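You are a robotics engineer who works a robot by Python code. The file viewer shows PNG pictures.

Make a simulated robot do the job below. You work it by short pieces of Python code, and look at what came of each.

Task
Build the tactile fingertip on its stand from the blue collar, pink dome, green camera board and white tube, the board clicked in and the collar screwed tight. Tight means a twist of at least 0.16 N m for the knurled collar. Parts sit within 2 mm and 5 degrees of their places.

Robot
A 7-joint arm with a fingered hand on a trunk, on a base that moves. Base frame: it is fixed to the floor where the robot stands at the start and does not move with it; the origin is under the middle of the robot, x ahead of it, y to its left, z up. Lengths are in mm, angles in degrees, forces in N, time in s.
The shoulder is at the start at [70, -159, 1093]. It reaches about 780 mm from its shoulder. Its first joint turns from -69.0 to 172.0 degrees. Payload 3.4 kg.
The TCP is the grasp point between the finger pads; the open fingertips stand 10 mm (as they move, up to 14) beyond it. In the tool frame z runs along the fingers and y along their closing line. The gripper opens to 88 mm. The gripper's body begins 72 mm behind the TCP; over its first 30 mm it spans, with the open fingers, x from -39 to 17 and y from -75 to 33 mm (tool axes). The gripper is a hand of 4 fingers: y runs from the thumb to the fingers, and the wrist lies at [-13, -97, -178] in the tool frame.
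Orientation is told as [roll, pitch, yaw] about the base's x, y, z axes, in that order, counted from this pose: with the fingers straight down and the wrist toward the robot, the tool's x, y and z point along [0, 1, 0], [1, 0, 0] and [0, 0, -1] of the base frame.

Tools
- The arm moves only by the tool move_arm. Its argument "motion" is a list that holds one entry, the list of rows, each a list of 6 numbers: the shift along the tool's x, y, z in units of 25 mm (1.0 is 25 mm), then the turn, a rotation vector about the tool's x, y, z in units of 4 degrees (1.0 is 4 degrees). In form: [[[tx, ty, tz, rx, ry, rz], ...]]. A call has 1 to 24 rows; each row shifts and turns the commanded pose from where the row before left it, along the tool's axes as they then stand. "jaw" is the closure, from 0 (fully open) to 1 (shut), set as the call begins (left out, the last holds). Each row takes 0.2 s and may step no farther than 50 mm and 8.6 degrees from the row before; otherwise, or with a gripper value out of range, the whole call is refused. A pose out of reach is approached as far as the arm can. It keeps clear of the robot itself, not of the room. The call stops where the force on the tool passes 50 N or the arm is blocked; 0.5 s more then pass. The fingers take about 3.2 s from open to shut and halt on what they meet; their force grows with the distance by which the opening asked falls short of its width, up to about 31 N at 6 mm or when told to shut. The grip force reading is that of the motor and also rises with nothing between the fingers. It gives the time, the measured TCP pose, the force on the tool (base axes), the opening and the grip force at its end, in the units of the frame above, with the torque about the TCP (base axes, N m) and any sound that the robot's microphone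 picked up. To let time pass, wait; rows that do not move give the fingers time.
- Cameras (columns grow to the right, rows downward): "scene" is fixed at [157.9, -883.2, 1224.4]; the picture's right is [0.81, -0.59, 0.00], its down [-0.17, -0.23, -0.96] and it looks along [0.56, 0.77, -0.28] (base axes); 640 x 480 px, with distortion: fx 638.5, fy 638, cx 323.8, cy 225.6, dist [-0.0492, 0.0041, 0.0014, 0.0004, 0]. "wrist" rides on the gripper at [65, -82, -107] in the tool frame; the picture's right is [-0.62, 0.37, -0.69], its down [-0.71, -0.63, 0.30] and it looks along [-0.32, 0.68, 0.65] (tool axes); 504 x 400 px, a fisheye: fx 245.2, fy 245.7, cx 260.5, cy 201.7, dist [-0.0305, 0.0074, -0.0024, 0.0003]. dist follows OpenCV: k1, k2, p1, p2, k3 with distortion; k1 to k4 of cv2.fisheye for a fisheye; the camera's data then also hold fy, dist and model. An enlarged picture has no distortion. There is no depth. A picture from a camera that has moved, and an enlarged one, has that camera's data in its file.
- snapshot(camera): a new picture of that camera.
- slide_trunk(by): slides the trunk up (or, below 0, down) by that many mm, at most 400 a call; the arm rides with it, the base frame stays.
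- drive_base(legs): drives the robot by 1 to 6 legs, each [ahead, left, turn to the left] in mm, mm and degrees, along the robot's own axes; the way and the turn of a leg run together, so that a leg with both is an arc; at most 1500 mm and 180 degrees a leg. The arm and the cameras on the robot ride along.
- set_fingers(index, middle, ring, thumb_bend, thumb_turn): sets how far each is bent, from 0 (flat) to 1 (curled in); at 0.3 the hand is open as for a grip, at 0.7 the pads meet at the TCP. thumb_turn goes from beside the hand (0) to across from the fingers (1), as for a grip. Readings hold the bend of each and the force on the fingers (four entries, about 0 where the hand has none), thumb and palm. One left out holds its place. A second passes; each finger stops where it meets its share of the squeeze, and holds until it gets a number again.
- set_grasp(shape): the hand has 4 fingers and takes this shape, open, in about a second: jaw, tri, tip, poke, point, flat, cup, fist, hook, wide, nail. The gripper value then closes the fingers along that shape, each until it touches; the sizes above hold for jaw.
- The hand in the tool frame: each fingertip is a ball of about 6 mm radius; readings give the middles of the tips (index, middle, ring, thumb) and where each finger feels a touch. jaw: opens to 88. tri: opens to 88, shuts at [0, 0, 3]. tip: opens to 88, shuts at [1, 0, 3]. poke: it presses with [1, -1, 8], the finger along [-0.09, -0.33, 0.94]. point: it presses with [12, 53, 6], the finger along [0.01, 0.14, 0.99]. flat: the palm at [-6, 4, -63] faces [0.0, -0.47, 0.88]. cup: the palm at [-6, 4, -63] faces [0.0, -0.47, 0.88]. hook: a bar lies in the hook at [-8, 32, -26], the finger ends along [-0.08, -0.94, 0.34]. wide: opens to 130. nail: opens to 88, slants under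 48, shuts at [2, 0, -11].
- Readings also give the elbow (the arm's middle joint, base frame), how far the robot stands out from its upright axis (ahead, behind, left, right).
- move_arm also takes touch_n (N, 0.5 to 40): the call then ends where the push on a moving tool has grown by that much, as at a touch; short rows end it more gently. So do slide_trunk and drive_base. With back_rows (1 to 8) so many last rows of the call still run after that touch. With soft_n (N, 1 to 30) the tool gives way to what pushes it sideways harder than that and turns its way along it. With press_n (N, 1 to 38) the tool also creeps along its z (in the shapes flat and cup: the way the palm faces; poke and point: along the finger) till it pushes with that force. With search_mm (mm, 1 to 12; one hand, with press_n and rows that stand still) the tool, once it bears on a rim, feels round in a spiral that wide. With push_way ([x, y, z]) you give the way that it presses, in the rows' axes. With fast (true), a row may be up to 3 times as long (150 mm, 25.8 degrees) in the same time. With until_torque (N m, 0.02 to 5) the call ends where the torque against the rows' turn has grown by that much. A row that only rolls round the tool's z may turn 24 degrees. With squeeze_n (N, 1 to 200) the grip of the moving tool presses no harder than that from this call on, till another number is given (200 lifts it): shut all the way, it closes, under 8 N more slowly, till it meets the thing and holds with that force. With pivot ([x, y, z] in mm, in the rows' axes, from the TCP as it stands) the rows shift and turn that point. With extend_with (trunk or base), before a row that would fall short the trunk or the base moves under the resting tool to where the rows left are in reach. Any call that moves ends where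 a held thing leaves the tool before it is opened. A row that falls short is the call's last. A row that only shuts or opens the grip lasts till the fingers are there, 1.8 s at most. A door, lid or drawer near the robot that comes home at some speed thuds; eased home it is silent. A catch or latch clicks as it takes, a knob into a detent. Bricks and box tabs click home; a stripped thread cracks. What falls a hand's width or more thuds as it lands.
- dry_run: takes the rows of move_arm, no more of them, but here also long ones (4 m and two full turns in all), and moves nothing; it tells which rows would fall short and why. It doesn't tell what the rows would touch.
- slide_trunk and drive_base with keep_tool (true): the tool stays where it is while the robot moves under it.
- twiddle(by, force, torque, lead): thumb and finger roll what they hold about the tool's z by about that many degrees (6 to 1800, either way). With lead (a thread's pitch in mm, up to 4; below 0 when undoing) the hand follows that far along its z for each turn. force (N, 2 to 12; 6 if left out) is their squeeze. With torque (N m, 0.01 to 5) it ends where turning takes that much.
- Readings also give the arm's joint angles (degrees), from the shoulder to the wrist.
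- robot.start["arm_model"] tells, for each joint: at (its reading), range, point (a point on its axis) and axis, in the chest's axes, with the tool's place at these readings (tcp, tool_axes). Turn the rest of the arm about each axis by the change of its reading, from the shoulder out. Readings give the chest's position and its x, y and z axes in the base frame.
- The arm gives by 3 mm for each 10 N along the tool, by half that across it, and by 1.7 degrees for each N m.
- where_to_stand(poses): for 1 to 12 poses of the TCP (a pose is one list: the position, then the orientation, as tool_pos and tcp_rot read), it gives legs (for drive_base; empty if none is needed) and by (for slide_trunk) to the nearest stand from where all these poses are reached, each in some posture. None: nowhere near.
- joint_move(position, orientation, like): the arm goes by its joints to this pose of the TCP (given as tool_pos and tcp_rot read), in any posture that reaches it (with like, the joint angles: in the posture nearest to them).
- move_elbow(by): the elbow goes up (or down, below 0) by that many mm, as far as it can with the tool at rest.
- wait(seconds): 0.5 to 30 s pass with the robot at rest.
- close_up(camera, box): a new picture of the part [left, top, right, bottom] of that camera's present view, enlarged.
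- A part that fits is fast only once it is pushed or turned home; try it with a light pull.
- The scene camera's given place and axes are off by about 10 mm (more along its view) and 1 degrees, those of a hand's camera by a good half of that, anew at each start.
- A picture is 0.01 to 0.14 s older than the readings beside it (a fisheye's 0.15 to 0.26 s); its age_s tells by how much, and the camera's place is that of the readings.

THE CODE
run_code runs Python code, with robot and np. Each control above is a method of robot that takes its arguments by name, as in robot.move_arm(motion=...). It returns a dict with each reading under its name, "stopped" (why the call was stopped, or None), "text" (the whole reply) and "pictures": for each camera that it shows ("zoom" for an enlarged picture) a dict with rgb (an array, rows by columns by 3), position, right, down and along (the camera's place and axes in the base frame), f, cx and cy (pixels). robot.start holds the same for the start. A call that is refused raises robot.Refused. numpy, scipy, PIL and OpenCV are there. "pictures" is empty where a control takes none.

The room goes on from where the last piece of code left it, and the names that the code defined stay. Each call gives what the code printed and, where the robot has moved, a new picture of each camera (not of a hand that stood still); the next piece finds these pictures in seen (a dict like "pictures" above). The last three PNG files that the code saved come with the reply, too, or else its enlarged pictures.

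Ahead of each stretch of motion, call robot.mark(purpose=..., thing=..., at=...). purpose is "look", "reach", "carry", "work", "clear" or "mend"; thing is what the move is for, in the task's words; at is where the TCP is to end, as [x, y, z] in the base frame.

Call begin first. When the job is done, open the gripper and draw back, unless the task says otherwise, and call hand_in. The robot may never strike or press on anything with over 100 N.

Request:
begin()

```text
The code runs in /workdir/runs/start0.
clock: 0.0
tool_pos: [319.2, -447.8, 1100.2]
tcp_rot: [0.0, 0.0, 0.0]
ft_force: [0.2, 0.0, 0.2]
torque: [0.02, 0.02, 0.02]
finger_gap: 87.7
finger_force: 0.1
shape: jaw
bend: [0.3, 0.3, 0.3, 0.3, 0.97]
finger forces: [0.1, 0.0, 0.0, 0.0, 0.0, 0.0]
fingertips: [[4.1, 48.3, 1.8], [-8.3, 49.8, 3.8], [-22.9, 50.0, -0.3], [1.0, -49.7, 0.0]]
joint angles: [149.5, -3.5, -83.2, 107.6, -110.2, 78.6, 79.2]
elbow: [214.6, -170.1, 1334.2]
trunk travel left (down, up): [-715.0, 125.0]
robot x, y, heading: [-1.3, -0.4, 0.0]
stands out: [384.0, 252.0, 259.0, 501.0]
chest position: [0.2, -0.9, 1091.8]
chest axes: [[1.0, 0.0, -0.0002], [0.0, 1.0, 0.0013], [0.0002, -0.0013, 1.0]]
at 0 s; pictures: scene, wrist
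```

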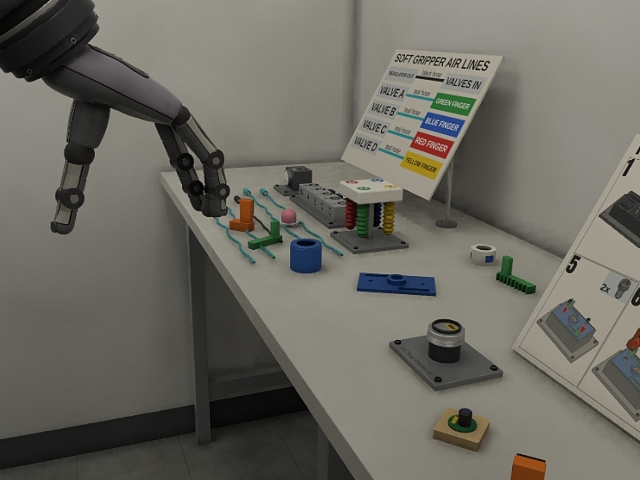

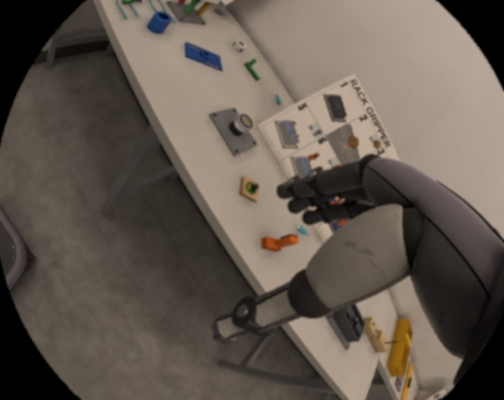

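```python
print(robot.start.keys())
for k,v in robot.start.items():
    if k not in('pictures','text'): print(k,v)
for c,p in robot.start['pictures'].items():
    print(c,{k:v for k,v in p.items() if k!='rgb'})
from PIL import Image
def cu(cam,box,name):
    r=robot.close_up(camera=cam,box=box)
    p=r['pictures']['zoom']
    Image.fromarray(p['rgb']).save(name)
    return p
z1=cu('scene',[200,150,420,315],'a.png')
z2=cu('scene',[380,290,540,410],'b.png')
z3=cu('scene',[410,380,530,470],'c.png')
print({k:v for k,v in z1.items() if k!='rgb'}, z1['rgb'].shape)
```

```text
dict_keys(['stopped', 'text', 'clock', 'tool_pos', 'tcp_rot', 'ft_force', 'torque', 'finger_gap', 'finger_force', 'shape', 'bend', 'finger forces', 'fingertips', 'joint angles', 'elbow', 'trunk travel left (down, up)', 'robot x, y, heading', 'stands out', 'chest position', 'chest axes', 'pictures', 'arm_model'])
stopped None
clock 0.0
tool_pos [319.2, -447.8, 1100.2]
tcp_rot [0.0, 0.0, 0.0]
ft_force [0.2, 0.0, 0.2]
torque [0.02, 0.02, 0.02]
finger_gap 87.7
finger_force 0.1
shape jaw
bend [0.3, 0.3, 0.3, 0.3, 0.97]
finger forces [0.1, 0.0, 0.0, 0.0, 0.0, 0.0]
fingertips [[4.1, 48.3, 1.8], [-8.3, 49.8, 3.8], [-22.9, 50.0, -0.3], [1.0, -49.7, 0.0]]
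joint angles [149.5, -3.5, -83.2, 107.6, -110.2, 78.6, 79.2]
elbow [214.6, -170.1, 1334.2]
trunk travel left (down, up) [-715.0, 125.0]
robot x, y, heading [-1.3, -0.4, 0.0]
stands out [384.0, 252.0, 259.0, 501.0]
chest position [0.2, -0.9, 1091.8]
chest axes [[1.0, 0.0, -0.0002], [0.0, 1.0, 0.0013], [0.0002, -0.0013, 1.0]]
arm_model {'at': [149.55, -3.53, -83.23, 107.61, -110.16, 78.6, 79.2], 'range': [[-66.0, 170.0], [-23.0, 147.0], [-147.0, 147.0], [2.0, 144.0], [-164.0, 164.0], [-115.0, 115.0], [-172.0, 172.0]], 'point': [[69.8, -90.7, 0.4], [69.8, -157.3, 0.5], [112.2, -152.1, 72.7], [215.0, -168.1, 241.0], [227.5, -265.1, 239.5], [222.2, -456.6, 186.7], [255.3, -456.7, 142.8]], 'axis': [[0.0, -1.0, 0.0013], [0.8621, -0.0007, -0.5067], [0.5057, 0.0627, 0.8604], [0.8524, 0.1169, -0.5096], [-0.0266, -0.9637, -0.2657], [0.784, -0.185, 0.5926], [0.6027, -0.0018, -0.798]], 'slides': [False, False, False, False, False, False, False], 'tcp': [319.2, -444.5, 9.0], 'tool_axes': [[-0.0008, 1.0, -0.0029], [1.0, 0.0008, 0.0011], [0.0011, -0.0029, -1.0]]}
scene {'position': array([ 157.9, -883.2, 1224.4]), 'right': array([ 0.8079, -0.5893,  0.    ]), 'down': array([-0.1678, -0.2301, -0.9586]), 'along': array([ 0.5649,  0.7744, -0.2848]), 'f': 638.5, 'cx': 323.8, 'cy': 225.6, 'fy': 638.0, 'dist': array([-0.0492,  0.0041,  0.0014,  0.0004,  0.    ]), 'model': 'radial', 'age_s': 0.1}
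wrist {'position': array([ 237.9, -383.3, 1207.1]), 'right': array([ 0.3695, -0.6207,  0.6915]), 'down': array([-0.6293, -0.7147, -0.3054]), 'along': array([ 0.6838, -0.3223, -0.6547]), 'f': 245.2, 'cx': 260.5, 'cy': 201.7, 'fy': 245.7, 'dist': array([-0.0305,  0.0074, -0.0024,  0.0003]), 'model': 'fisheye', 'age_s': 0.213}
{'position': array([ 157.9, -883.2, 1224.4]), 'right': array([ 0.8079, -0.5893,  0.    ]), 'down': array([-0.1678, -0.2301, -0.9586]), 'along': array([ 0.5649,  0.7744, -0.2848]), 'f': 1851.4, 'cx': 360.1, 'cy': 220.1, 'age_s': 0.1} (480, 640, 3)
at 0 s; pictures: a.png, b.png, c.png
```

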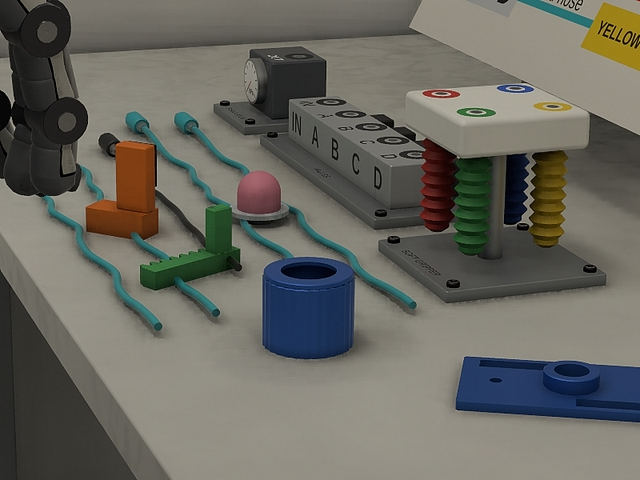

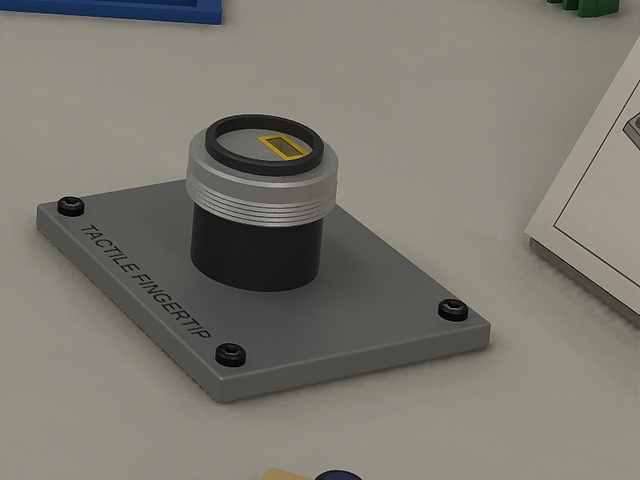

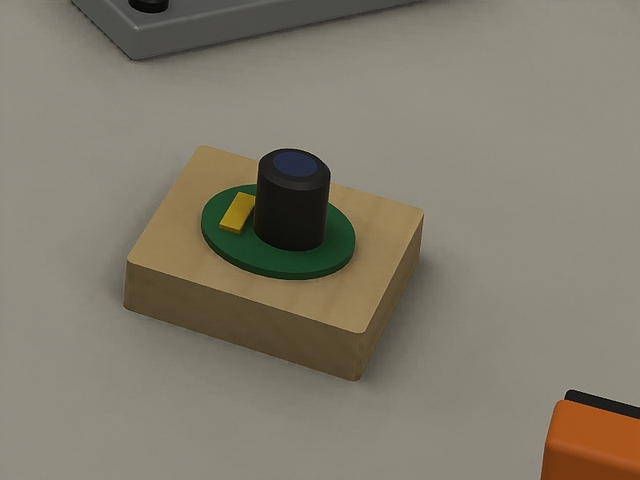

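```python
z4=cu('scene',[450,230,520,282],'a.png')
z5=cu('scene',[405,305,490,369],'b.png')
z6=cu('scene',[250,195,350,280],'c.png')
```

```text
at 0 s; pictures: a.png, b.png, c.png
```

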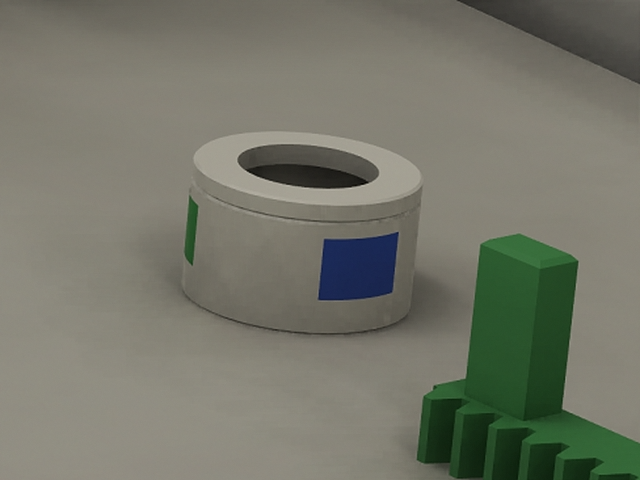

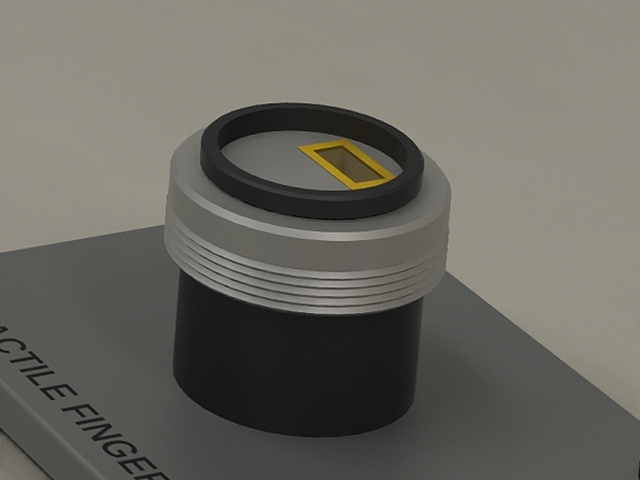

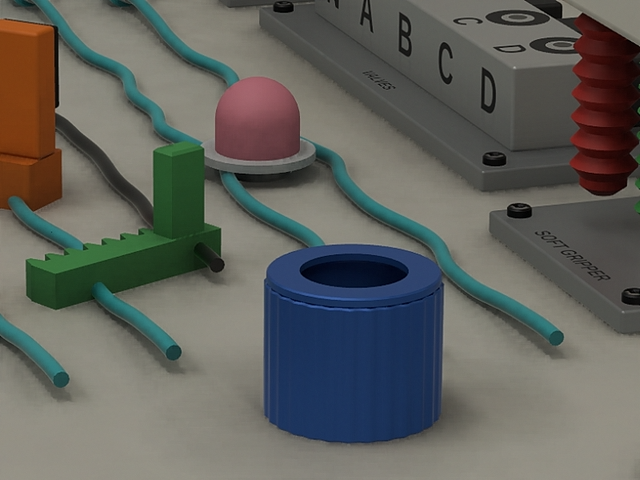

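```python
w1=cu('wrist',[110,0,290,140],'a.png')
w2=cu('wrist',[190,90,330,210],'b.png')
w3=cu('wrist',[240,60,440,260],'c.png')
print({k:v for k,v in w1.items() if k!='rgb'}, w1['rgb'].shape)
```

```text
{'position': array([ 237.9, -383.3, 1207.1]), 'right': array([ 0.3695, -0.6207,  0.6915]), 'down': array([-0.6293, -0.7147, -0.3054]), 'along': array([ 0.6838, -0.3223, -0.6547]), 'f': 414.1, 'cx': 436.1, 'cy': 597.2, 'age_s': 0.213} (504, 504, 3)
at 0 s; pictures: a.png, b.png, c.png
```

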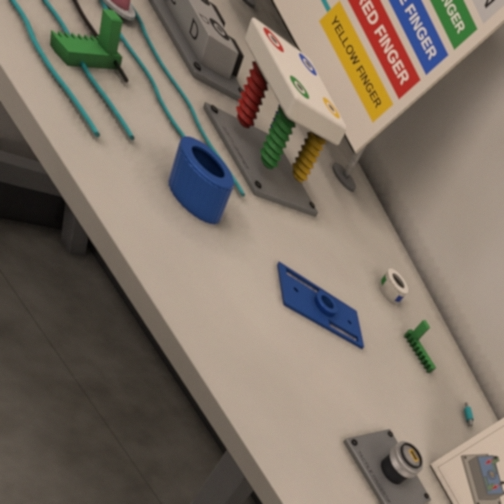

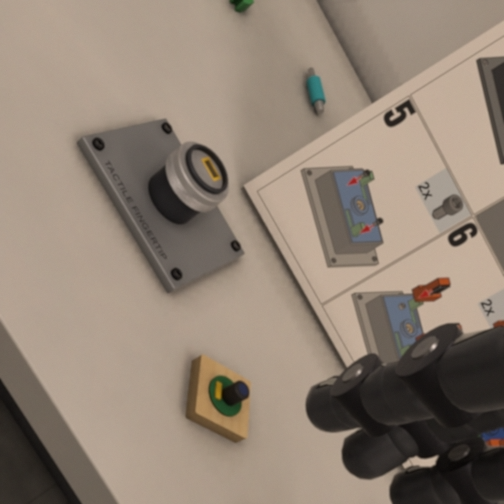

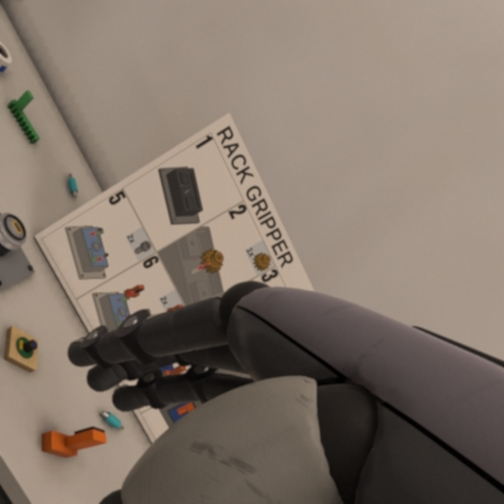

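```python
import cv2
from scipy.spatial.transform import Rotation as Rot
from scipy.optimize import least_squares
def camR(p): return np.array([p['right'],p['down'],p['along']],float)
def ray(p,uv):
    u,v=uv
    fy=p.get('fy',p['f'])
    K=np.array([[p['f'],0,p['cx']],[0,fy,p['cy']],[0,0,1.]])
    m=p.get('model')
    if m=='fisheye':
        xy=cv2.fisheye.undistortPoints(np.array([[[u,v]]],float),K,np.array(p['dist'],float))[0,0]
    elif m=='radial':
        xy=cv2.undistortPoints(np.array([[[u,v]]],float),K,np.array(p['dist'],float))[0,0]
    else: xy=[(u-p['cx'])/p['f'],(v-p['cy'])/fy]
    d=camR(p).T@np.array([xy[0],xy[1],1.])
    return np.array(p['position'],float),d/np.linalg.norm(d)
def proj(p,X):
    X=np.atleast_2d(np.array(X,float))
    c=(X-np.array(p['position']))@camR(p).T
    fy=p.get('fy',p['f'])
    K=np.array([[p['f'],0,p['cx']],[0,fy,p['cy']],[0,0,1.]])
    m=p.get('model')
    if m=='fisheye':
        uv=cv2.fisheye.projectPoints(c[None],np.zeros(3),np.zeros(3),K,np.array(p['dist'],float))[0][0]
    elif m=='radial':
        uv=cv2.projectPoints(c,np.zeros(3),np.zeros(3),K,np.array(p['dist'],float))[0][:,0]
    else: uv=np.c_[p['cx']+p['f']*c[:,0]/c[:,2],p['cy']+fy*c[:,1]/c[:,2]]
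    return uv
def tri(*obs):
    A=np.zeros((3,3));b=np.zeros(3);rs=[]
    for p,uv in obs:
        o,d=ray(p,uv);M=np.eye(3)-np.outer(d,d);A+=M;b+=M@o;rs.append((o,M))
    X=np.linalg.solve(A,b)
    return X.round(1),[round(float(np.linalg.norm(M@(X-o))),1) for o,M in rs]
def onz(p,uv,z):
    o,d=ray(p,uv);return (o+d*(z-o[2])/d[2]).round(1)
np.set_printoptions(suppress=True,precision=3,linewidth=150)
print('screw1',tri((z2,(70,204)),(w2,(99,144))))
print('screw2',tri((z2,(231,351)),(w2,(177,274))))
print('screw3',tri((z2,(453,307)),(w2,(236,246))))
print('stand top',tri((z2,(264,139)),(w2,(207,167))))
print('lens top',tri((z3,(295,164)),(w2,(242,390))))
print('collar top',tri((z1,(308,271)),(w1,(205,162))))
print('tube top',tri((z4,(308,166)),(w1,(398,283))))
print('hose end',tri((z1,(158,327)),(w1,(97,135))))
print('hose end',tri((z1,(216,314)),(w1,(131,137))))
print('hose end',tri((z1,(413,305)),(w1,(241,193))))
print('dome',tri((z1,(259,190)),(w1,(122,-4))))
print('block corner',tri((z3,(126,262)),(w2,(190,417))))
print('block corner',tri((z3,(201,146)),(w2,(202,356))))
print('block corner',tri((z3,(363,333)),(w2,(245,440))))
```

```text
screw1 (array([ 666.1, -349. ,  858.8]), [4.9, 4.9])
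screw2 (array([ 643.3, -442. ,  857.8]), [5.3, 5.3])
screw3 (array([ 716.9, -460.7,  856.4]), [5.4, 5.4])
stand top (array([ 693.8, -403.5,  894.9]), [4.9, 4.9])
lens top (array([ 600.9, -520.4,  872.5]), [5.6, 5.6])
collar top (array([731.7, -46.7, 893.6]), [1.2, 1.2])
tube top (array([1009. , -193.5,  871.6]), [2.5, 2.5])
hose end (array([659.9,   1.3, 861.5]), [2.2, 2.2])
hose end (array([702.7,   6.9, 859.1]), [2.3, 2.3])
hose end (array([813.7, -40.5, 855.2]), [2.0, 2.0])
dome (array([817.1, 137.8, 884.5]), [0.8, 0.8])
block corner (array([ 568.3, -508.3,  855.7]), [4.0, 4.0])
block corner (array([ 609.2, -489.7,  857.4]), [5.7, 5.7])
block corner (array([ 589.2, -548.6,  856.1]), [5.6, 5.6])
at 0 s; pictures: none, as the robot has not moved
```

```python
S0=robot.start['pictures']['scene'];W0=robot.start['pictures']['wrist']
for uv in [(161,173),(372,479),(340,162),(560,258)]: print(uv,onz(S0,uv,850))
zb=cu('scene',[425,398,497,452],'a.png')
zs=cu('scene',[416,311,476,356],'b.png')
zh=cu('scene',[30,100,250,265],'c.png')
for z in (zb,zs,zh): print({k:v for k,v in z.items() if k in('f','cx','cy')})
```

```text
(161, 173) [836.1 838.5 850. ]
(372, 479) [ 471.3 -525.8  850. ]
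(340, 162) [1349.8  665.5  850. ]
(560, 258) [1119.8 -273.5  850. ]
{'f': 5545.5, 'cx': -879.7, 'cy': -1503.4}
{'f': 6754.2, 'cx': -976.5, 'cy': -905.1}
{'f': 1824.2, 'cx': 850.9, 'cy': 365.6}
at 0 s; pictures: a.png, b.png, c.png
```

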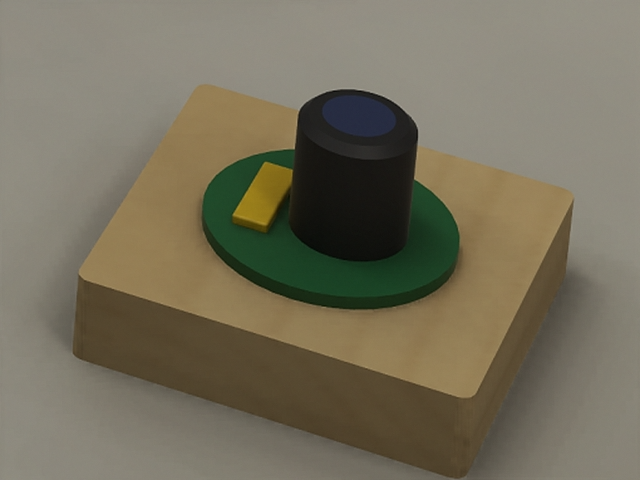

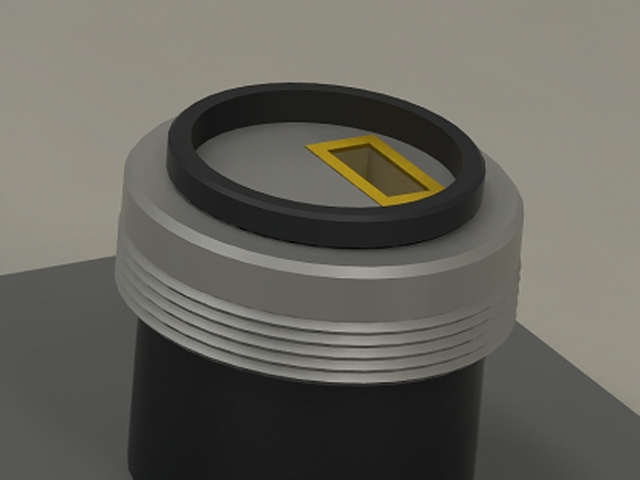

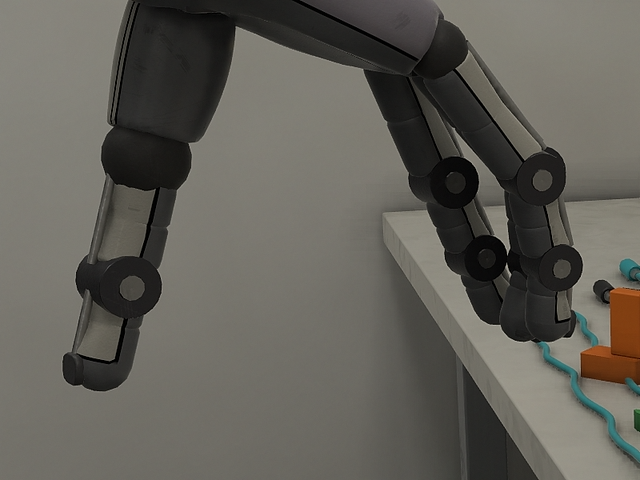

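```python
R0=np.array([[0,1,0],[1,0,0],[0,0,-1.]]).T
def Rtool(rpy): return Rot.from_euler('xyz',rpy,degrees=True).as_matrix()@R0
def rpyof(R): return Rot.from_matrix(R@R0.T).as_euler('xyz',degrees=True)
st=robot.start
tips=np.array(st['tool_pos'])+np.array(st['fingertips'])@Rtool(st['tcp_rot']).T
print(tips, proj(zh,tips), proj(W0,tips))
def rect(p,c,half,z,res=600):
    # top view: up = +x, left=+y
    s=np.linspace(half,-half,res)
    X,Y=np.meshgrid(c[0]+s,c[1]+s,indexing='ij')
    uv=proj(p,np.c_[X.ravel(),Y.ravel(),np.full(X.size,z)]).reshape(res,res,2).astype(np.float32)
    return cv2.remap(p['rgb'],uv[...,0],uv[...,1],cv2.INTER_CUBIC)
def save(a,n): Image.fromarray(a).save(n)
cb=onz(zb,(331,222),858); cs=onz(zs,(324,183),893)
print(cb,cs)
save(np.hstack([rect(zb,cb,30,858),rect(zs,cs,30,893)]),'a.png')
```

```text
[[ 367.5 -443.7 1098.4]
 [ 369.  -456.1 1096.4]
 [ 369.2 -470.7 1100.5]
 [ 269.5 -446.8 1100.2]] [[520.232 308.377]
 [546.615 324.359]
 [572.408 320.958]
 [152.726 365.249]] [[274.447 194.593]
 [282.994 206.103]
 [298.058 217.755]
 [215.266 317.137]]
[ 590.9 -522.4  858. ] [ 681.1 -412.5  893. ]
at 0 s; pictures: a.png
```

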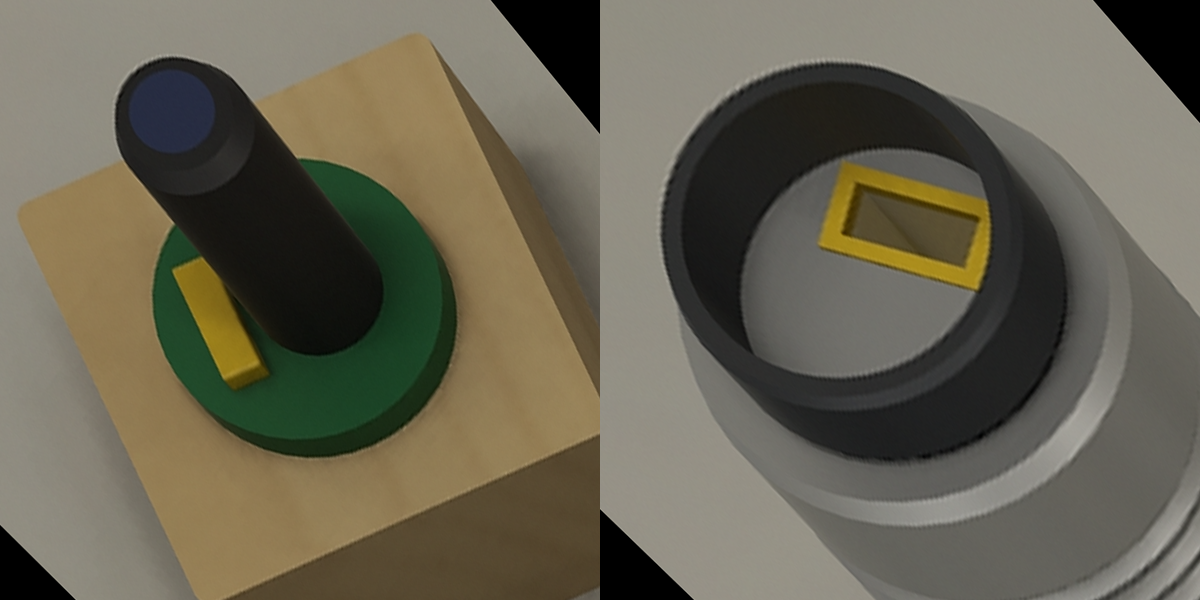

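```python
wa=cu('wrist',[0,150,160,310],'a.png')
wb=cu('wrist',[20,0,260,240],'b.png')
zl=cu('scene',[130,250,436,480],'c.png')
poses=[[601,-520,870,0,0,70],[694,-403,905,0,0,-58],[1009,-193,865,0,0,0],[1009,-193,930,0,0,0],[817,138,875,0,0,30],[732,-47,875,0,0,20],[694,-403,915,0,0,60],[694,-403,980,0,0,60]]
r=robot.where_to_stand(poses=poses);print(r['text'])
print(onz(S0,(203,443),0), onz(W0,(105,213),0), onz(W0,(50,65),0),onz(W0,(222,362),0))
```

```text
legs: [[375.0, -75.0, 0.0], [0.0, 0.0, 15.0]]
by: -200.0
[863.4 729.1   0. ] [ 617.2 -278.7    0. ] [885.3 728.    0. ] [  378.5 -1285.6     0. ]
at 0 s; pictures: scene, wrist, a.png, b.png, c.png
```

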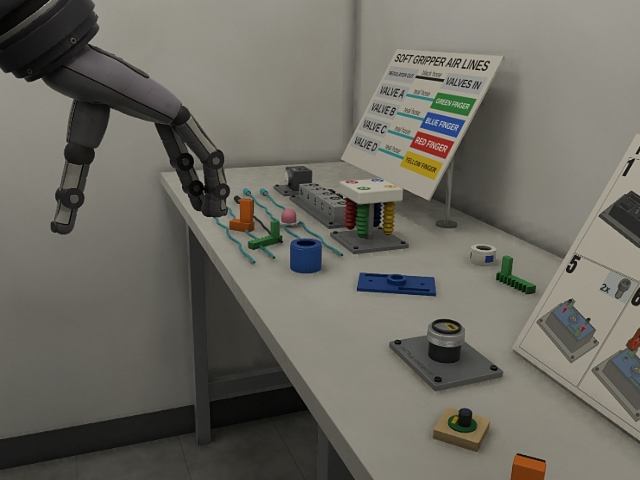

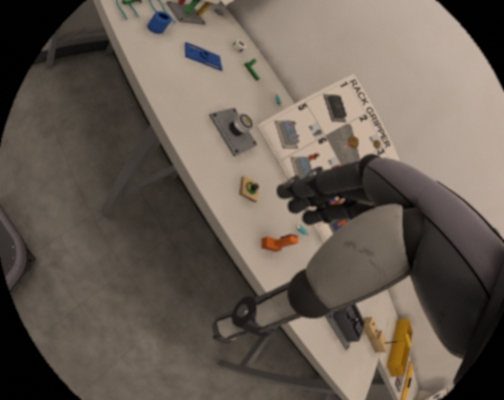

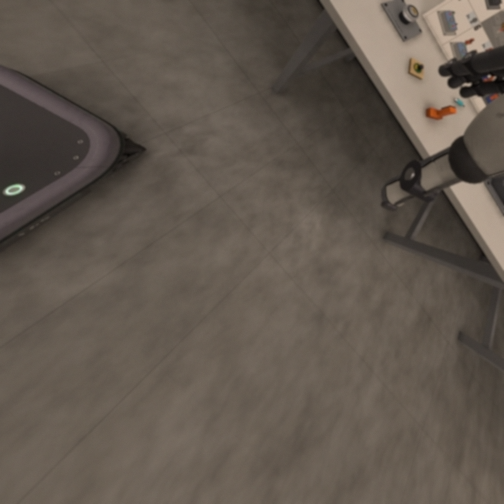

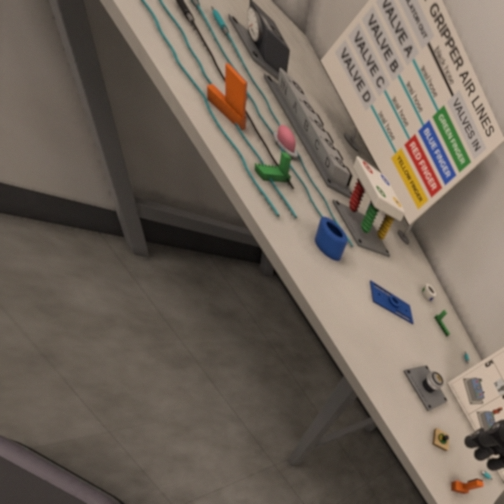

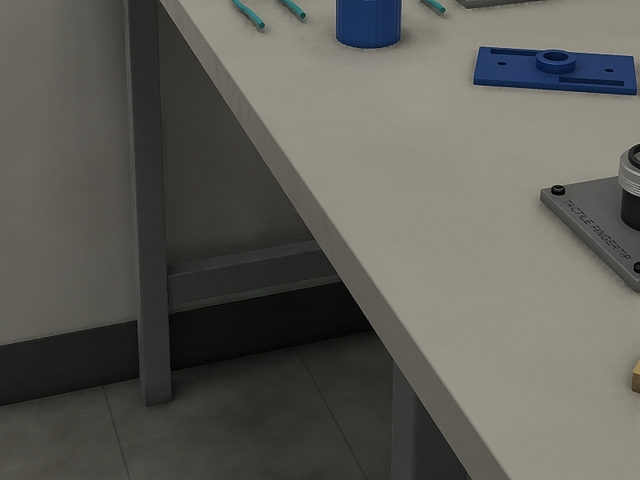

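```python
am=robot.start['arm_model']
AX=np.array(am['axis']);AX/=np.linalg.norm(AX,axis=1)[:,None];PT=np.array(am['point']);Q0=np.array(am['at']);RNG=np.array(am['range'])
TA=np.array(am['tool_axes']).T;TC=np.array(am['tcp'])
def rodr(a,t):
    K=np.array([[0,-a[2],a[1]],[a[2],0,-a[0]],[-a[1],a[0],0]]);return np.eye(3)+np.sin(t)*K+(1-np.cos(t))*K@K
def fk(q,full=False):
    R=np.eye(3);t=np.zeros(3);ps=[];axs=[]
    for i in range(7):
        ps.append(R@PT[i]+t);axs.append(R@AX[i])
        Ri=rodr(AX[i],np.radians(q[i]-Q0[i]));ti=PT[i]-Ri@PT[i]
        t=R@ti+t;R=R@Ri
    if full: return R@TC+t,R@TA,np.array(ps),np.array(axs)
    return R@TC+t,R@TA
def ik(p,R,q,it=60):
    q=np.array(q,float)
    for k in range(it):
        P,RR,ps,axs=fk(q,True)
        e=np.r_[(p-P)/300,Rot.from_matrix(R@RR.T).as_rotvec()]
        if np.linalg.norm(e)<1e-3 and k>5: break
        J=np.vstack([np.cross(axs,P-ps).T/300,axs.T])
        Ji=J.T@np.linalg.inv(J@J.T+1e-3*np.eye(6))
        mid=RNG.mean(1);hw=(RNG[:,1]-RNG[:,0])/2
        g=-((q-mid)/hw)**5*0.2
        dq=Ji@e+(np.eye(7)-np.linalg.pinv(J)@J)@g
        dq*=min(1,0.3/np.abs(dq).max())
        q=np.clip(q+np.degrees(dq),RNG[:,0],RNG[:,1])
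    return q,np.linalg.norm(e)
def tochest(p,R,base,cz):
    Rb=rodr([0,0,1],np.radians(base[2]));return Rb.T@(np.array(p)-[base[0],base[1],cz]),Rb.T@R
def yawrange(p,base,cz):
    out=[]
    sh=np.array(base[:2])+rodr([0,0,1],np.radians(base[2]))[:2,:2]@[70,-159]
    y0=round(np.degrees(np.arctan2(p[1]-sh[1],p[0]-sh[0]))/10)*10
    q0,e=ik(*tochest(p,Rtool([0,0,y0]),base,cz),Q0,150)
    if e>5e-3: return None
    for s in(-10,10):
        q=q0;y=y0
        while abs(y-y0)<200:
            q2,e=ik(*tochest(p,Rtool([0,0,y+s]),base,cz),q)
            if e>5e-3 or q2[3]<15:break
            q=q2;y+=s
        out.append(y)
    return out
T={'board':[601,-520,870],'stand':[694,-403,910],'tube':[1009,-193,865],'dome':[817,138,875],'collar':[732,-47,875]}
for base in ([0,0,0],[200,0,0],[300,0,0],[330,0,0],[340,20,10],[350,30,0],[380,60,-14],[400,80,-14]):
  for cz in (1092,1020):
    print(base,cz,{k:yawrange(p,base,cz) for k,p in T.items()})
print(onz(wa,(146,150),20),onz(wa,(122,140),250),onz(wa,(0,66),250),onz(wa,(0,238),250))
print(onz(wb,(288,461),0),onz(wb,(299,466),0),onz(wb,(306,458),0),onz(wb,(127,253),0),onz(wb,(148,254),0))
print(onz(zl,(392,470),300),onz(zl,(392,470),600),onz(zl,(413,470),600))
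```

```text
[0, 0, 0] 1092 {'board': [-40, -10], 'stand': [-20, -20], 'tube': None, 'dome': None, 'collar': [10, 10]}
[0, 0, 0] 1020 {'board': [-40, 0], 'stand': None, 'tube': None, 'dome': None, 'collar': [10, 10]}
[200, 0, 0] 1092 {'board': [-80, 80], 'stand': [-60, 100], 'tube': None, 'dome': None, 'collar': [0, 170]}
[200, 0, 0] 1020 {'board': [-80, 80], 'stand': [-50, 90], 'tube': None, 'dome': None, 'collar': [10, 160]}
[300, 0, 0] 1092 {'board': [-250, 140], 'stand': [-240, 160], 'tube': [-10, 30], 'dome': [-60, 130], 'collar': [-180, 220]}
[300, 0, 0] 1020 {'board': [-90, 140], 'stand': [-60, 160], 'tube': [-10, 30], 'dome': None, 'collar': [-160, 220]}
[330, 0, 0] 1092 {'board': [-260, 140], 'stand': [-240, 160], 'tube': [-10, 50], 'dome': [40, 150], 'collar': [-180, 220]}
[330, 0, 0] 1020 {'board': [-100, 140], 'stand': [-60, 160], 'tube': [-10, 50], 'dome': None, 'collar': [20, 220]}
[340, 20, 10] 1092 {'board': [-260, 130], 'stand': [-250, 150], 'tube': [-30, 60], 'dome': [30, 220], 'collar': None}
[340, 20, 10] 1020 {'board': [-100, 130], 'stand': [-90, 150], 'tube': [-30, 60], 'dome': [30, 180], 'collar': None}
[350, 30, 0] 1092 {'board': [-260, 130], 'stand': [-240, 160], 'tube': [-20, 50], 'dome': [30, 190], 'collar': None}
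[350, 30, 0] 1020 {'board': [-100, 130], 'stand': [-70, 160], 'tube': [-20, 60], 'dome': None, 'collar': None}
[380, 60, -14] 1092 {'board': [-250, 140], 'stand': [-240, 150], 'tube': [-10, 50], 'dome': [-60, 170], 'collar': [-190, 210]}
[380, 60, -14] 1020 {'board': [-100, 100], 'stand': [-60, 150], 'tube': [-10, 50], 'dome': [-60, 170], 'collar': [-190, 210]}
[400, 80, -14] 1092 {'board': [-250, 130], 'stand': [-250, 150], 'tube': [-10, 50], 'dome': [-90, 200], 'collar': None}
[400, 80, -14] 1020 {'board': [-100, 80], 'stand': [-70, 150], 'tube': [-10, 50], 'dome': [-80, 200], 'collar': None}
[ 195.4 -182.2   20. ] [ 198.  -168.3  250. ] [207.3  93.4 250. ] [  -8.7 -208.8  250. ]
[ 604.7 -263.3    0. ] [ 618.2 -311.2    0. ] [ 668.1 -302.1    0. ] [833.  715.5   0. ] [892.5 712.1   0. ]
[840.6  76.7 300. ] [ 619.  -234.8  600. ] [ 631.2 -243.7  600. ]
at 0 s; pictures: none, as the robot has not moved
```

```python
print('sign bl',tri((z2,(524,232)),(w2,(244,187))))
bl=tri((z2,(524,232)),(w2,(244,187)))[0]
# left edge of the sign: plane from the scene camera, hit with the wrist ray of the top corner
o,d1=ray(S0,(513,348));o,d2=ray(S0,(639,131));n=np.cross(d1,d2)
ow,dw=ray(w3,(231,113));print('sign top',ow+dw*((o-ow)@n)/(dw@n))
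print('orange',onz(W0,(270,246),850),onz(W0,(295,238),900),onz(S0,(530,458),900))
print('green rack',onz(S0,(515,290),850),onz(S0,(508,258),890))
```

```text
sign bl (array([ 780.9, -436.7,  851.5]), [5.5, 5.5])
sign top [ 946.786 -478.35  1120.61 ]
orange [ 542.8 -632.6  850. ] [ 565.7 -647.8  900. ] [ 548.2 -629.9  900. ]
green rack [ 933.3 -320.5  850. ] [ 950.2 -289.6  890. ]
at 0 s; pictures: none, as the robot has not moved
```

```python
def show(r,keys=('stopped','clock','tool_pos','tcp_rot','ft_force','torque','finger_gap','finger_force','finger forces','fingertips','joint angles')):
    global cur
    cur=r
    for k in keys: print(k,r.get(k))
robot.mark(purpose='reach',thing='green camera board',at=[649,-448,1100])
r=robot.drive_base(legs=[[330,0,0]])
print(r['text']);cur=r
```

```text
clock: 2.0
tool_pos: [644.2, -447.7, 1098.7]
tcp_rot: [0.0, 0.1, 0.0]
ft_force: [1.0, 0.2, 0.6]
torque: [0.01, 0.04, -0.01]
finger_gap: 87.4
finger_force: 0.1
shape: jaw
bend: [0.3, 0.3, 0.3, 0.3, 0.97]
finger forces: [0.0, 0.0, 0.0, 0.0, 0.1, 0.0]
fingertips: [[4.1, 48.3, 1.8], [-8.3, 49.8, 3.8], [-22.9, 50.0, -0.3], [1.0, -49.7, 0.0]]
joint angles: [149.7, -3.6, -83.4, 107.7, -110.3, 78.7, 79.2]
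elbow: [536.3, -169.7, 1334.4]
trunk travel left (down, up): [-715.0, 125.0]
robot x, y, heading: [322.1, 2.7, -0.1]
stands out: [386.0, 247.0, 260.0, 501.0]
chest position: [326.9, -1.6, 1092.1]
chest axes: [[1.0, -0.0016, -0.0036], [0.0016, 1.0, 0.0013], [0.0036, -0.0013, 1.0]]
at 2 s; pictures: scene, wrist
```

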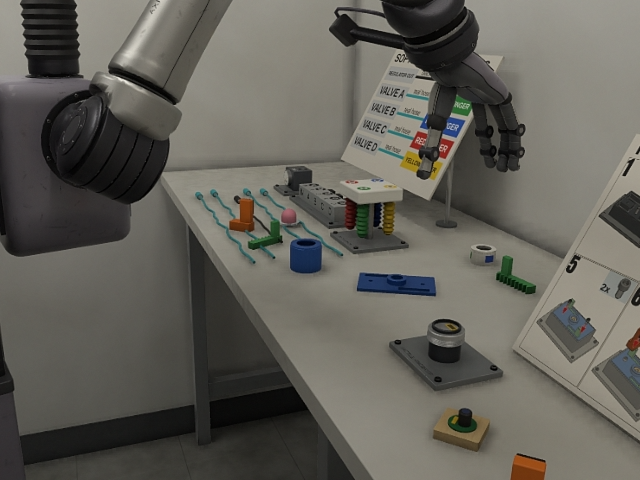

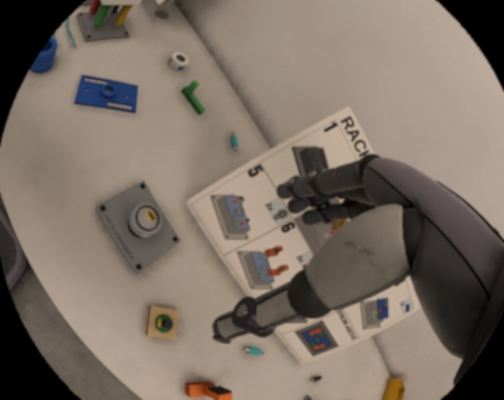

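```python
r1=cur;W1=seen['wrist']
v1a=cu('wrist',[88,172,188,277],'a.png')
v1b=cu('wrist',[133,293,193,353],'b.png')
v1c=cu('wrist',[20,0,220,160],'c.png')
for z in (v1a,v1b,v1c): print({k:v for k,v in z.items() if k!='rgb'})
```

```text
{'position': array([ 564.7, -382.6, 1206.6]), 'right': array([ 0.369, -0.62 ,  0.693]), 'down': array([-0.632, -0.714, -0.303]), 'along': array([ 0.682, -0.326, -0.655]), 'f': 839.1, 'cx': 760.9, 'cy': 149.0, 'age_s': 0.203}
{'position': array([ 564.7, -382.6, 1206.6]), 'right': array([ 0.369, -0.62 ,  0.693]), 'down': array([-0.632, -0.714, -0.303]), 'along': array([ 0.682, -0.326, -0.655]), 'f': 1210.6, 'cx': 851.9, 'cy': -488.9, 'age_s': 0.203}
{'position': array([ 564.7, -382.6, 1206.6]), 'right': array([ 0.369, -0.62 ,  0.693]), 'down': array([-0.632, -0.714, -0.303]), 'along': array([ 0.682, -0.326, -0.655]), 'f': 255.1, 'cx': 546.8, 'cy': 546.8, 'age_s': 0.203}
at 2 s; pictures: a.png, b.png, c.png
```

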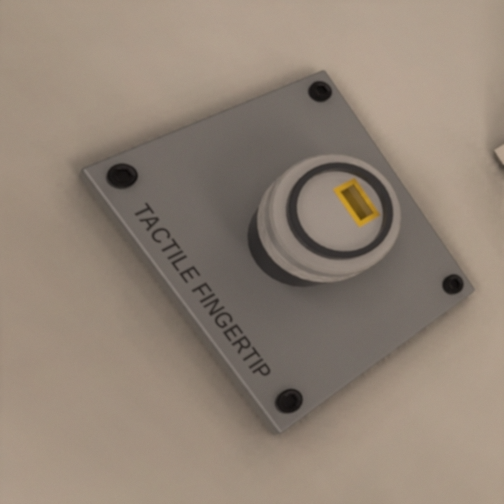

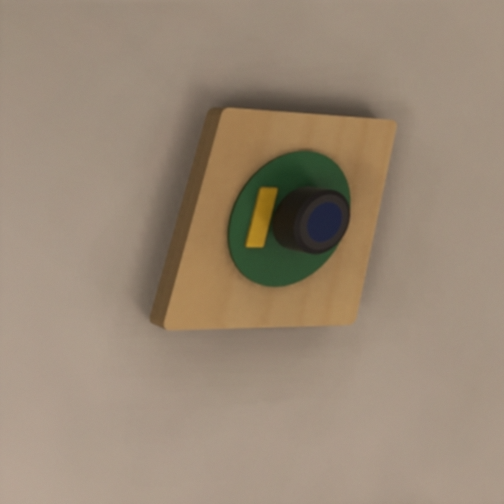

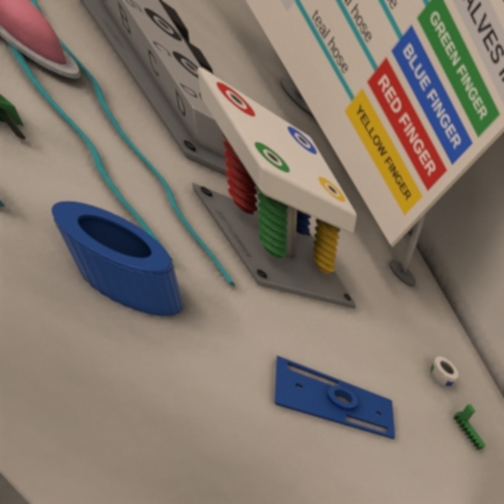

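```python
def tipsw(r): return np.array(r['tool_pos'])+np.array(r['fingertips'])@Rtool(r['tcp_rot']).T
def overlay(p,X,rad=None,col=(255,0,0),img=None):
    im=p['rgb'].copy() if img is None else img
    for x in np.atleast_2d(X):
        uv=proj(p,x)[0]
        if np.abs(uv).max()>5000: continue
        cv2.drawMarker(im,(int(round(uv[0])),int(round(uv[1]))),col,cv2.MARKER_CROSS,8,1)
        if rad:
            d=x-p['position'];d/=np.linalg.norm(d);a=np.cross(d,[0.3,0.1,1]);a/=np.linalg.norm(a);b=np.cross(d,a)
            t=np.linspace(0,2*np.pi,40)
            pts=proj(p,x+rad*(np.outer(np.cos(t),a)+np.outer(np.sin(t),b)))
            cv2.polylines(im,[(pts*16).round().astype(np.int32)],True,col,1,cv2.LINE_AA,4)
    return im
def bright(im,g=0.6): return (255*(im/255.)**g).astype(np.uint8)
f1=cu('wrist',[200,285,280,365],'a.png');save(overlay(f1,tipsw(r1),6,img=bright(f1['rgb'])),'a.png')
f2=cu('wrist',[260,160,340,240],'b.png');save(overlay(f2,tipsw(r1),6,img=bright(f2['rgb'])),'b.png')
f3=cu('scene',[405,95,535,192],'c.png');save(overlay(f3,tipsw(r1),6,img=bright(f3['rgb'])),'c.png')
```

```text
at 2 s; pictures: a.png, b.png, c.png
```

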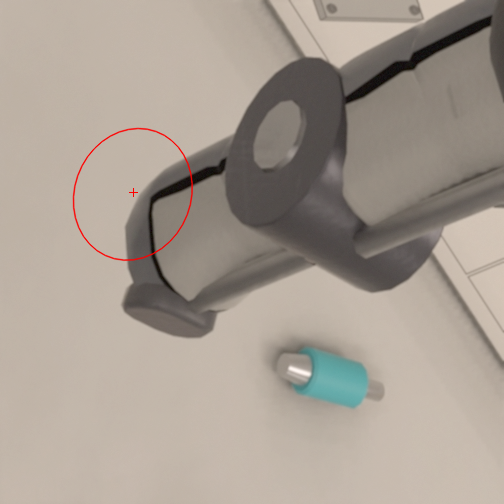

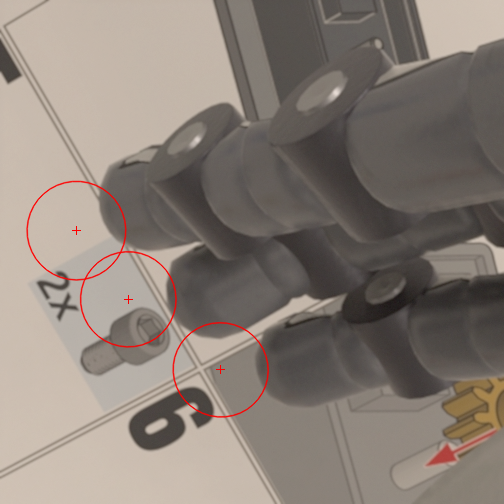

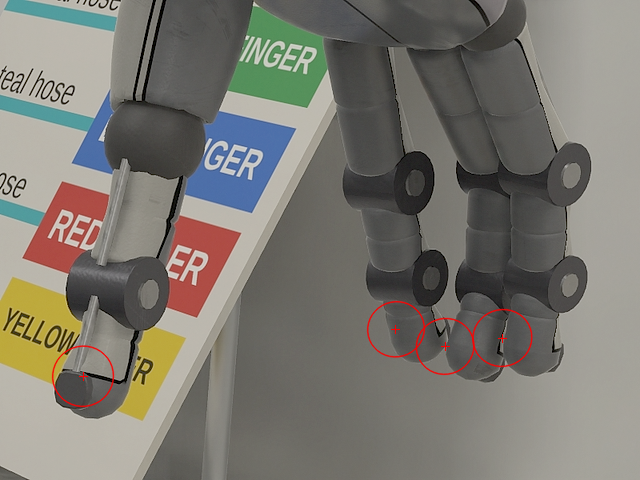

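```python
OBS=[]   # (pic, view, uv, name or tool-fixed point, sigma_px)
VIEWS={}
def addview(name,r,sp=0.4,sr=0.12): VIEWS[name]=dict(r=r,sp=sp,sr=sr)
addview('v0',robot.start,2.0,0.2);addview('v1',r1)
def isscene(p): return np.allclose(p['position'],S0['position'])
def ob(p,view,d,s=1.5):
    for n,uv in d.items(): OBS.append((p,view,np.array(uv,float),n,s))
ob(z2,None,dict(s1=(70,203),s2=(231,350.5),s3=(453,306),signbl=(524,232)),1.5)
ob(zs,None,dict(ring=(326,149.5),k1=(306,146),k2=(374,135)),2)
ob(zb,None,dict(lens=(359,116),m1=(266,162),m2=(233,216)),2)
ob(z1,None,dict(collar=(308,270),h3=(413,305),g1=(394,239),g2=(453,283),g3=(590,268),bh=(495,380)),1.5)
ob(z4,None,dict(tube=(308,166)),3)
ob(w2,'v0',dict(s1=(99,144),s2=(177,274),s3=(236.5,246),s4=(167.5,128),ring=(207,167),lens=(242,390),signbl=(244,187)),1.2)
ob(w1,'v0',dict(collar=(205,162),tube=(398,283),h3=(241,193),g1=(214,109),g2=(258,185),g3=(312,210),bh=(297,290)),1.5)
ob(v1a,'v1',dict(s1=(123,175),s2=(290,401),s3=(454,284),s4=(321,90.5),ring=(341,210),k1=(334.5,188),k2=(354,179)),1.2)
ob(v1b,'v1',dict(lens=(324.5,221.5),m1=(261,187),m2=(247,247)),1.5)
ob(v1c,'v1',dict(collar=(114,237),tube=(447,370),h3=(232,283),g1=(207,191),g2=(262,273),g3=(348,298),bh=(299,385)),2)
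ob(f1,'v1',{3:(190,228)},10);ob(f2,'v1',{0:(148,202),1:(213,290),2:(302,362)},7)
ob(f3,'v1',{3:(99,389),0:(413,334),1:(475,351),2:(532,348)},5)
ob(zh,'v0',{3:(104,362),0:(491,299),1:(525,317),2:(551,315)},5)
LEVEL=[('s1','s2'),('s1','s3'),('s1','s4'),('g1','g2'),('g1','g3'),('k1','k2'),('m1','m2')]
CAL=dict(s=np.zeros(6),w=np.zeros(6),v={})
def corr(p,view=None,cal=None):
    cal=cal or CAL
    q=dict(p);C=camR(p).T;pos=np.array(p['position'],float)
    d=cal['s'] if isscene(p) else cal['w']
    pos=pos+C@d[:3];C=C@Rot.from_rotvec(np.radians(d[3:])).as_matrix()
    if not isscene(p) and view in cal['v']:
        e=cal['v'][view];E=Rot.from_rotvec(np.radians(e[3:])).as_matrix();t=np.array(VIEWS[view]['r']['tool_pos'])
        pos=t+e[:3]+E@(pos-t);C=E@C
    q['position']=pos;q['right'],q['down'],q['along']=C.T
    return q
PTS={}
def BA(verbose=True):
    global CAL
    names=sorted({o[3] for o in OBS if isinstance(o[3],str)});vs=list(VIEWS)
    for n in names:
        if n not in PTS: PTS[n]=tri(*[(corr(o[0]),o[2]) for o in OBS if o[3]==n])[0]
    def unpack(x):
        cal=dict(s=x[:6],w=x[6:12],v={v:x[12+6*i:18+6*i] for i,v in enumerate(vs)})
        P=dict(zip(names,x[12+6*len(vs):].reshape(-1,3)));return cal,P
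    def res(x):
        cal,P=unpack(x);out=[];cache={}
        for p,view,uv,n,s in OBS:
            if id(p) not in cache: cache[id(p)]=corr(p,view,cal)
            if isinstance(n,str): X=P[n]
            else:
                r=VIEWS[view]['r'];e=cal['v'][view];t=np.array(r['tool_pos'])
                X=t+e[:3]+Rot.from_rotvec(np.radians(e[3:])).apply(tipsw(r)[n]-t)
            out.append((proj(cache[id(p)],X)[0]-uv)/s)
        out.append(cal['s']/[8,8,14,.8,.8,.8]);out.append(cal['w']/[5,5,8,.5,.5,.5])
        for v in vs: out.append(cal['v'][v]/np.repeat([VIEWS[v]['sp'],VIEWS[v]['sr']],3))
        out.append([(P[a][2]-P[b][2])/0.1 for a,b in LEVEL])
        return np.concatenate(out)
    x0=np.concatenate([CAL['s'],CAL['w']]+[CAL['v'].get(v,np.zeros(6)) for v in vs]+[PTS[n] for n in names])
    sol=least_squares(res,x0,loss='soft_l1',f_scale=2)
    CAL,P=unpack(sol.x);PTS.update(P)
    cov=np.linalg.inv(sol.jac.T@sol.jac);sd=unpack(np.sqrt(np.diag(cov)))
    if verbose:
        print('cost',sol.cost,len(sol.fun));print('s',CAL['s'],sd[0]['s']);print('w',CAL['w'],sd[0]['w'])
        for v in vs: print(v,CAL['v'][v])
        for n in names: print(n,P[n].round(1),sd[1][n].round(1))
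        for i,o in enumerate(OBS):
            e=sol.fun[2*i:2*i+2]
            if np.abs(e).max()>2: print('big',o[1],o[3],e)
BA()
```

```text
cost 31.92756127574707 151
s [ 4.396 -4.094 22.924 -0.195 -0.185 -0.72 ] [3.278 2.991 3.971 0.272 0.29  0.269]
w [-6.737  0.923  5.056 -0.02  -0.739  0.299] [1.157 1.044 1.624 0.288 0.315 0.308]
v0 [ 2.014  2.148  1.652 -0.18  -0.673  0.046]
v1 [-0.091 -0.083 -0.067  0.088  0.086  0.007]
bh [ 783.1 -154.   851.7] [3.7 3.6 3. ]
collar [739.1 -36.8 889.7] [3.7 4.3 3.1]
g1 [882.6  71.2 856.2] [5.5 6.  3.6]
g2 [857.8 -23.1 856.2] [4.9 4.9 3.6]
g3 [946.3 -51.2 856.2] [5.6 4.8 3.6]
h3 [821.2 -30.3 850.8] [4.7 5.  3.6]
k1 [ 701.2 -389.8  890.9] [1.5 1.4 1.6]
k2 [ 709.2 -392.3  890.9] [1.5 1.4 1.6]
lens [ 605.1 -512.1  872.8] [1.4 1.5 1.7]
m1 [ 605.4 -499.   859.8] [1.5 1.5 1.7]
m2 [ 594.5 -504.4  859.8] [1.5 1.5 1.7]
ring [ 696.2 -396.9  894.5] [1.4 1.4 1.5]
s1 [ 671.3 -341.2  857.3] [1.6 1.7 1.8]
s2 [ 647.6 -434.1  857.3] [1.4 1.5 1.8]
s3 [ 719.7 -452.5  857.2] [1.7 1.4 1.8]
s4 [ 743.6 -359.9  857.3] [1.9 1.7 1.8]
signbl [ 782.5 -428.6  852. ] [2.4 1.8 2.1]
tube [1007.1 -187.8  872.9] [5.6 4.2 3.3]
big v1 0 [0.831 2.587]
at 2 s; pictures: none, as the robot has not moved
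```

```python
from scipy.spatial.transform import Slerp
from scipy.interpolate import PchipInterpolator
def pose(r=None):
    r=r or cur
    return np.array(r['tool_pos'],float),Rtool(r['tcp_rot'])
def torows(P,Rs):
    rows=[]
    for i in range(1,len(P)):
        rows.append(np.r_[Rs[i-1].T@(P[i]-P[i-1])/25,np.degrees(Rot.from_matrix(Rs[i-1].T@Rs[i]).as_rotvec())/4].round(5).tolist())
    return rows
def path(ways,start=None,step=35,rstep=7.5,nmin=2):
    p0,Rr=start or pose()
    P=[p0]+[np.array(w[0],float) for w in ways]
    Rs=[Rr]+[(Rtool(w[1]) if np.ndim(w[1])==1 else w[1]) for w in ways]
    seg=[max(np.linalg.norm(P[i+1]-P[i])/step,np.degrees(Rot.from_matrix(Rs[i].T@Rs[i+1]).magnitude())/rstep,1e-3) for i in range(len(P)-1)]
    s=np.r_[0,np.cumsum(seg)]
    n=max(nmin,int(np.ceil(s[-1]+1)))
    w=np.ones(n)
    if n>2: w[0]=w[-1]=0.5
    t=np.clip(np.r_[0,np.cumsum(w)]/w.sum()*s[-1],0,s[-1])
    PP=PchipInterpolator(s,np.array(P))(t);RR=Slerp(s,Rot.from_matrix(Rs))(t).as_matrix()
    return torows(PP,RR)
p0,Rr=pose()
for yg in (114,100):
    P=[p0,np.array([605,-512,915.]),np.array([605,-512,872.]),np.array([605,-512,930.]),np.array([696,-397,935.]),np.array([696,-397,905.])]
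    Rs=[Rr]+[Rtool([0,0,y]) for y in (yg,yg,yg,yg-129,yg-129)]
    print(robot.dry_run(motion=[torows(P,Rs)])['text'])
    q=np.array(cur['joint angles'])
    for i in range(1,len(P)):
        sl=Slerp([0,1],Rot.from_matrix(Rs[i-1:i+1]))
        for t in np.linspace(0.1,1,10):
            q,e=ik(*tochest(P[i-1]+t*(P[i]-P[i-1]),sl(t).as_matrix(),[327,-2,0],1092),q)
        print(q.round(0),round(e,4),(fk(q,True)[2][3]+[327,-2,1092]).round(0))
```

```text
every row is in reach
fingertips at the last pose, as now bent (base frame): [[742.0, -404.0, 906.0], [739.0, -418.0, 905.0], [736.0, -431.0, 908.0], [645.0, -383.0, 906.0]]
[ 114.   29.  -68.   68. -137.  105.  -19.] 0.0001 [ 612. -318. 1179.]
[ 106.   29.  -67.   67. -130.  103.  -21.] 0.0 [ 622. -320. 1145.]
[ 114.   28.  -72.   67. -135.  108.  -21.] 0.0 [ 616. -313. 1178.]
[135.  -9. -63. 128. -75.  57.  70.] 0.0 [ 606. -143. 1280.]
[136.  -3. -56. 128. -70.  51.  62.] 0.0 [ 603. -170. 1284.]
every row is in reach
fingertips at the last pose, as now bent (base frame): [[739.0, -415.0, 906.0], [733.0, -428.0, 905.0], [726.0, -440.0, 907.0], [650.0, -372.0, 906.0]]
[ 118.   32.  -67.   68. -134.  104.   -7.] 0.0 [ 598. -330. 1189.]
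[ 110.   33.  -65.   68. -128.  102.   -9.] 0.0 [ 607. -334. 1158.]
[ 118.   31.  -70.   68. -133.  107.   -8.] 0.0 [ 600. -326. 1192.]
[136. -13. -59. 131. -71.  46.  81.] 0.0001 [ 600. -122. 1283.]
[140.  -4. -52. 131. -63.  38.  68.] 0.0 [ 590. -160. 1296.]
at 2 s; pictures: scene, wrist
```

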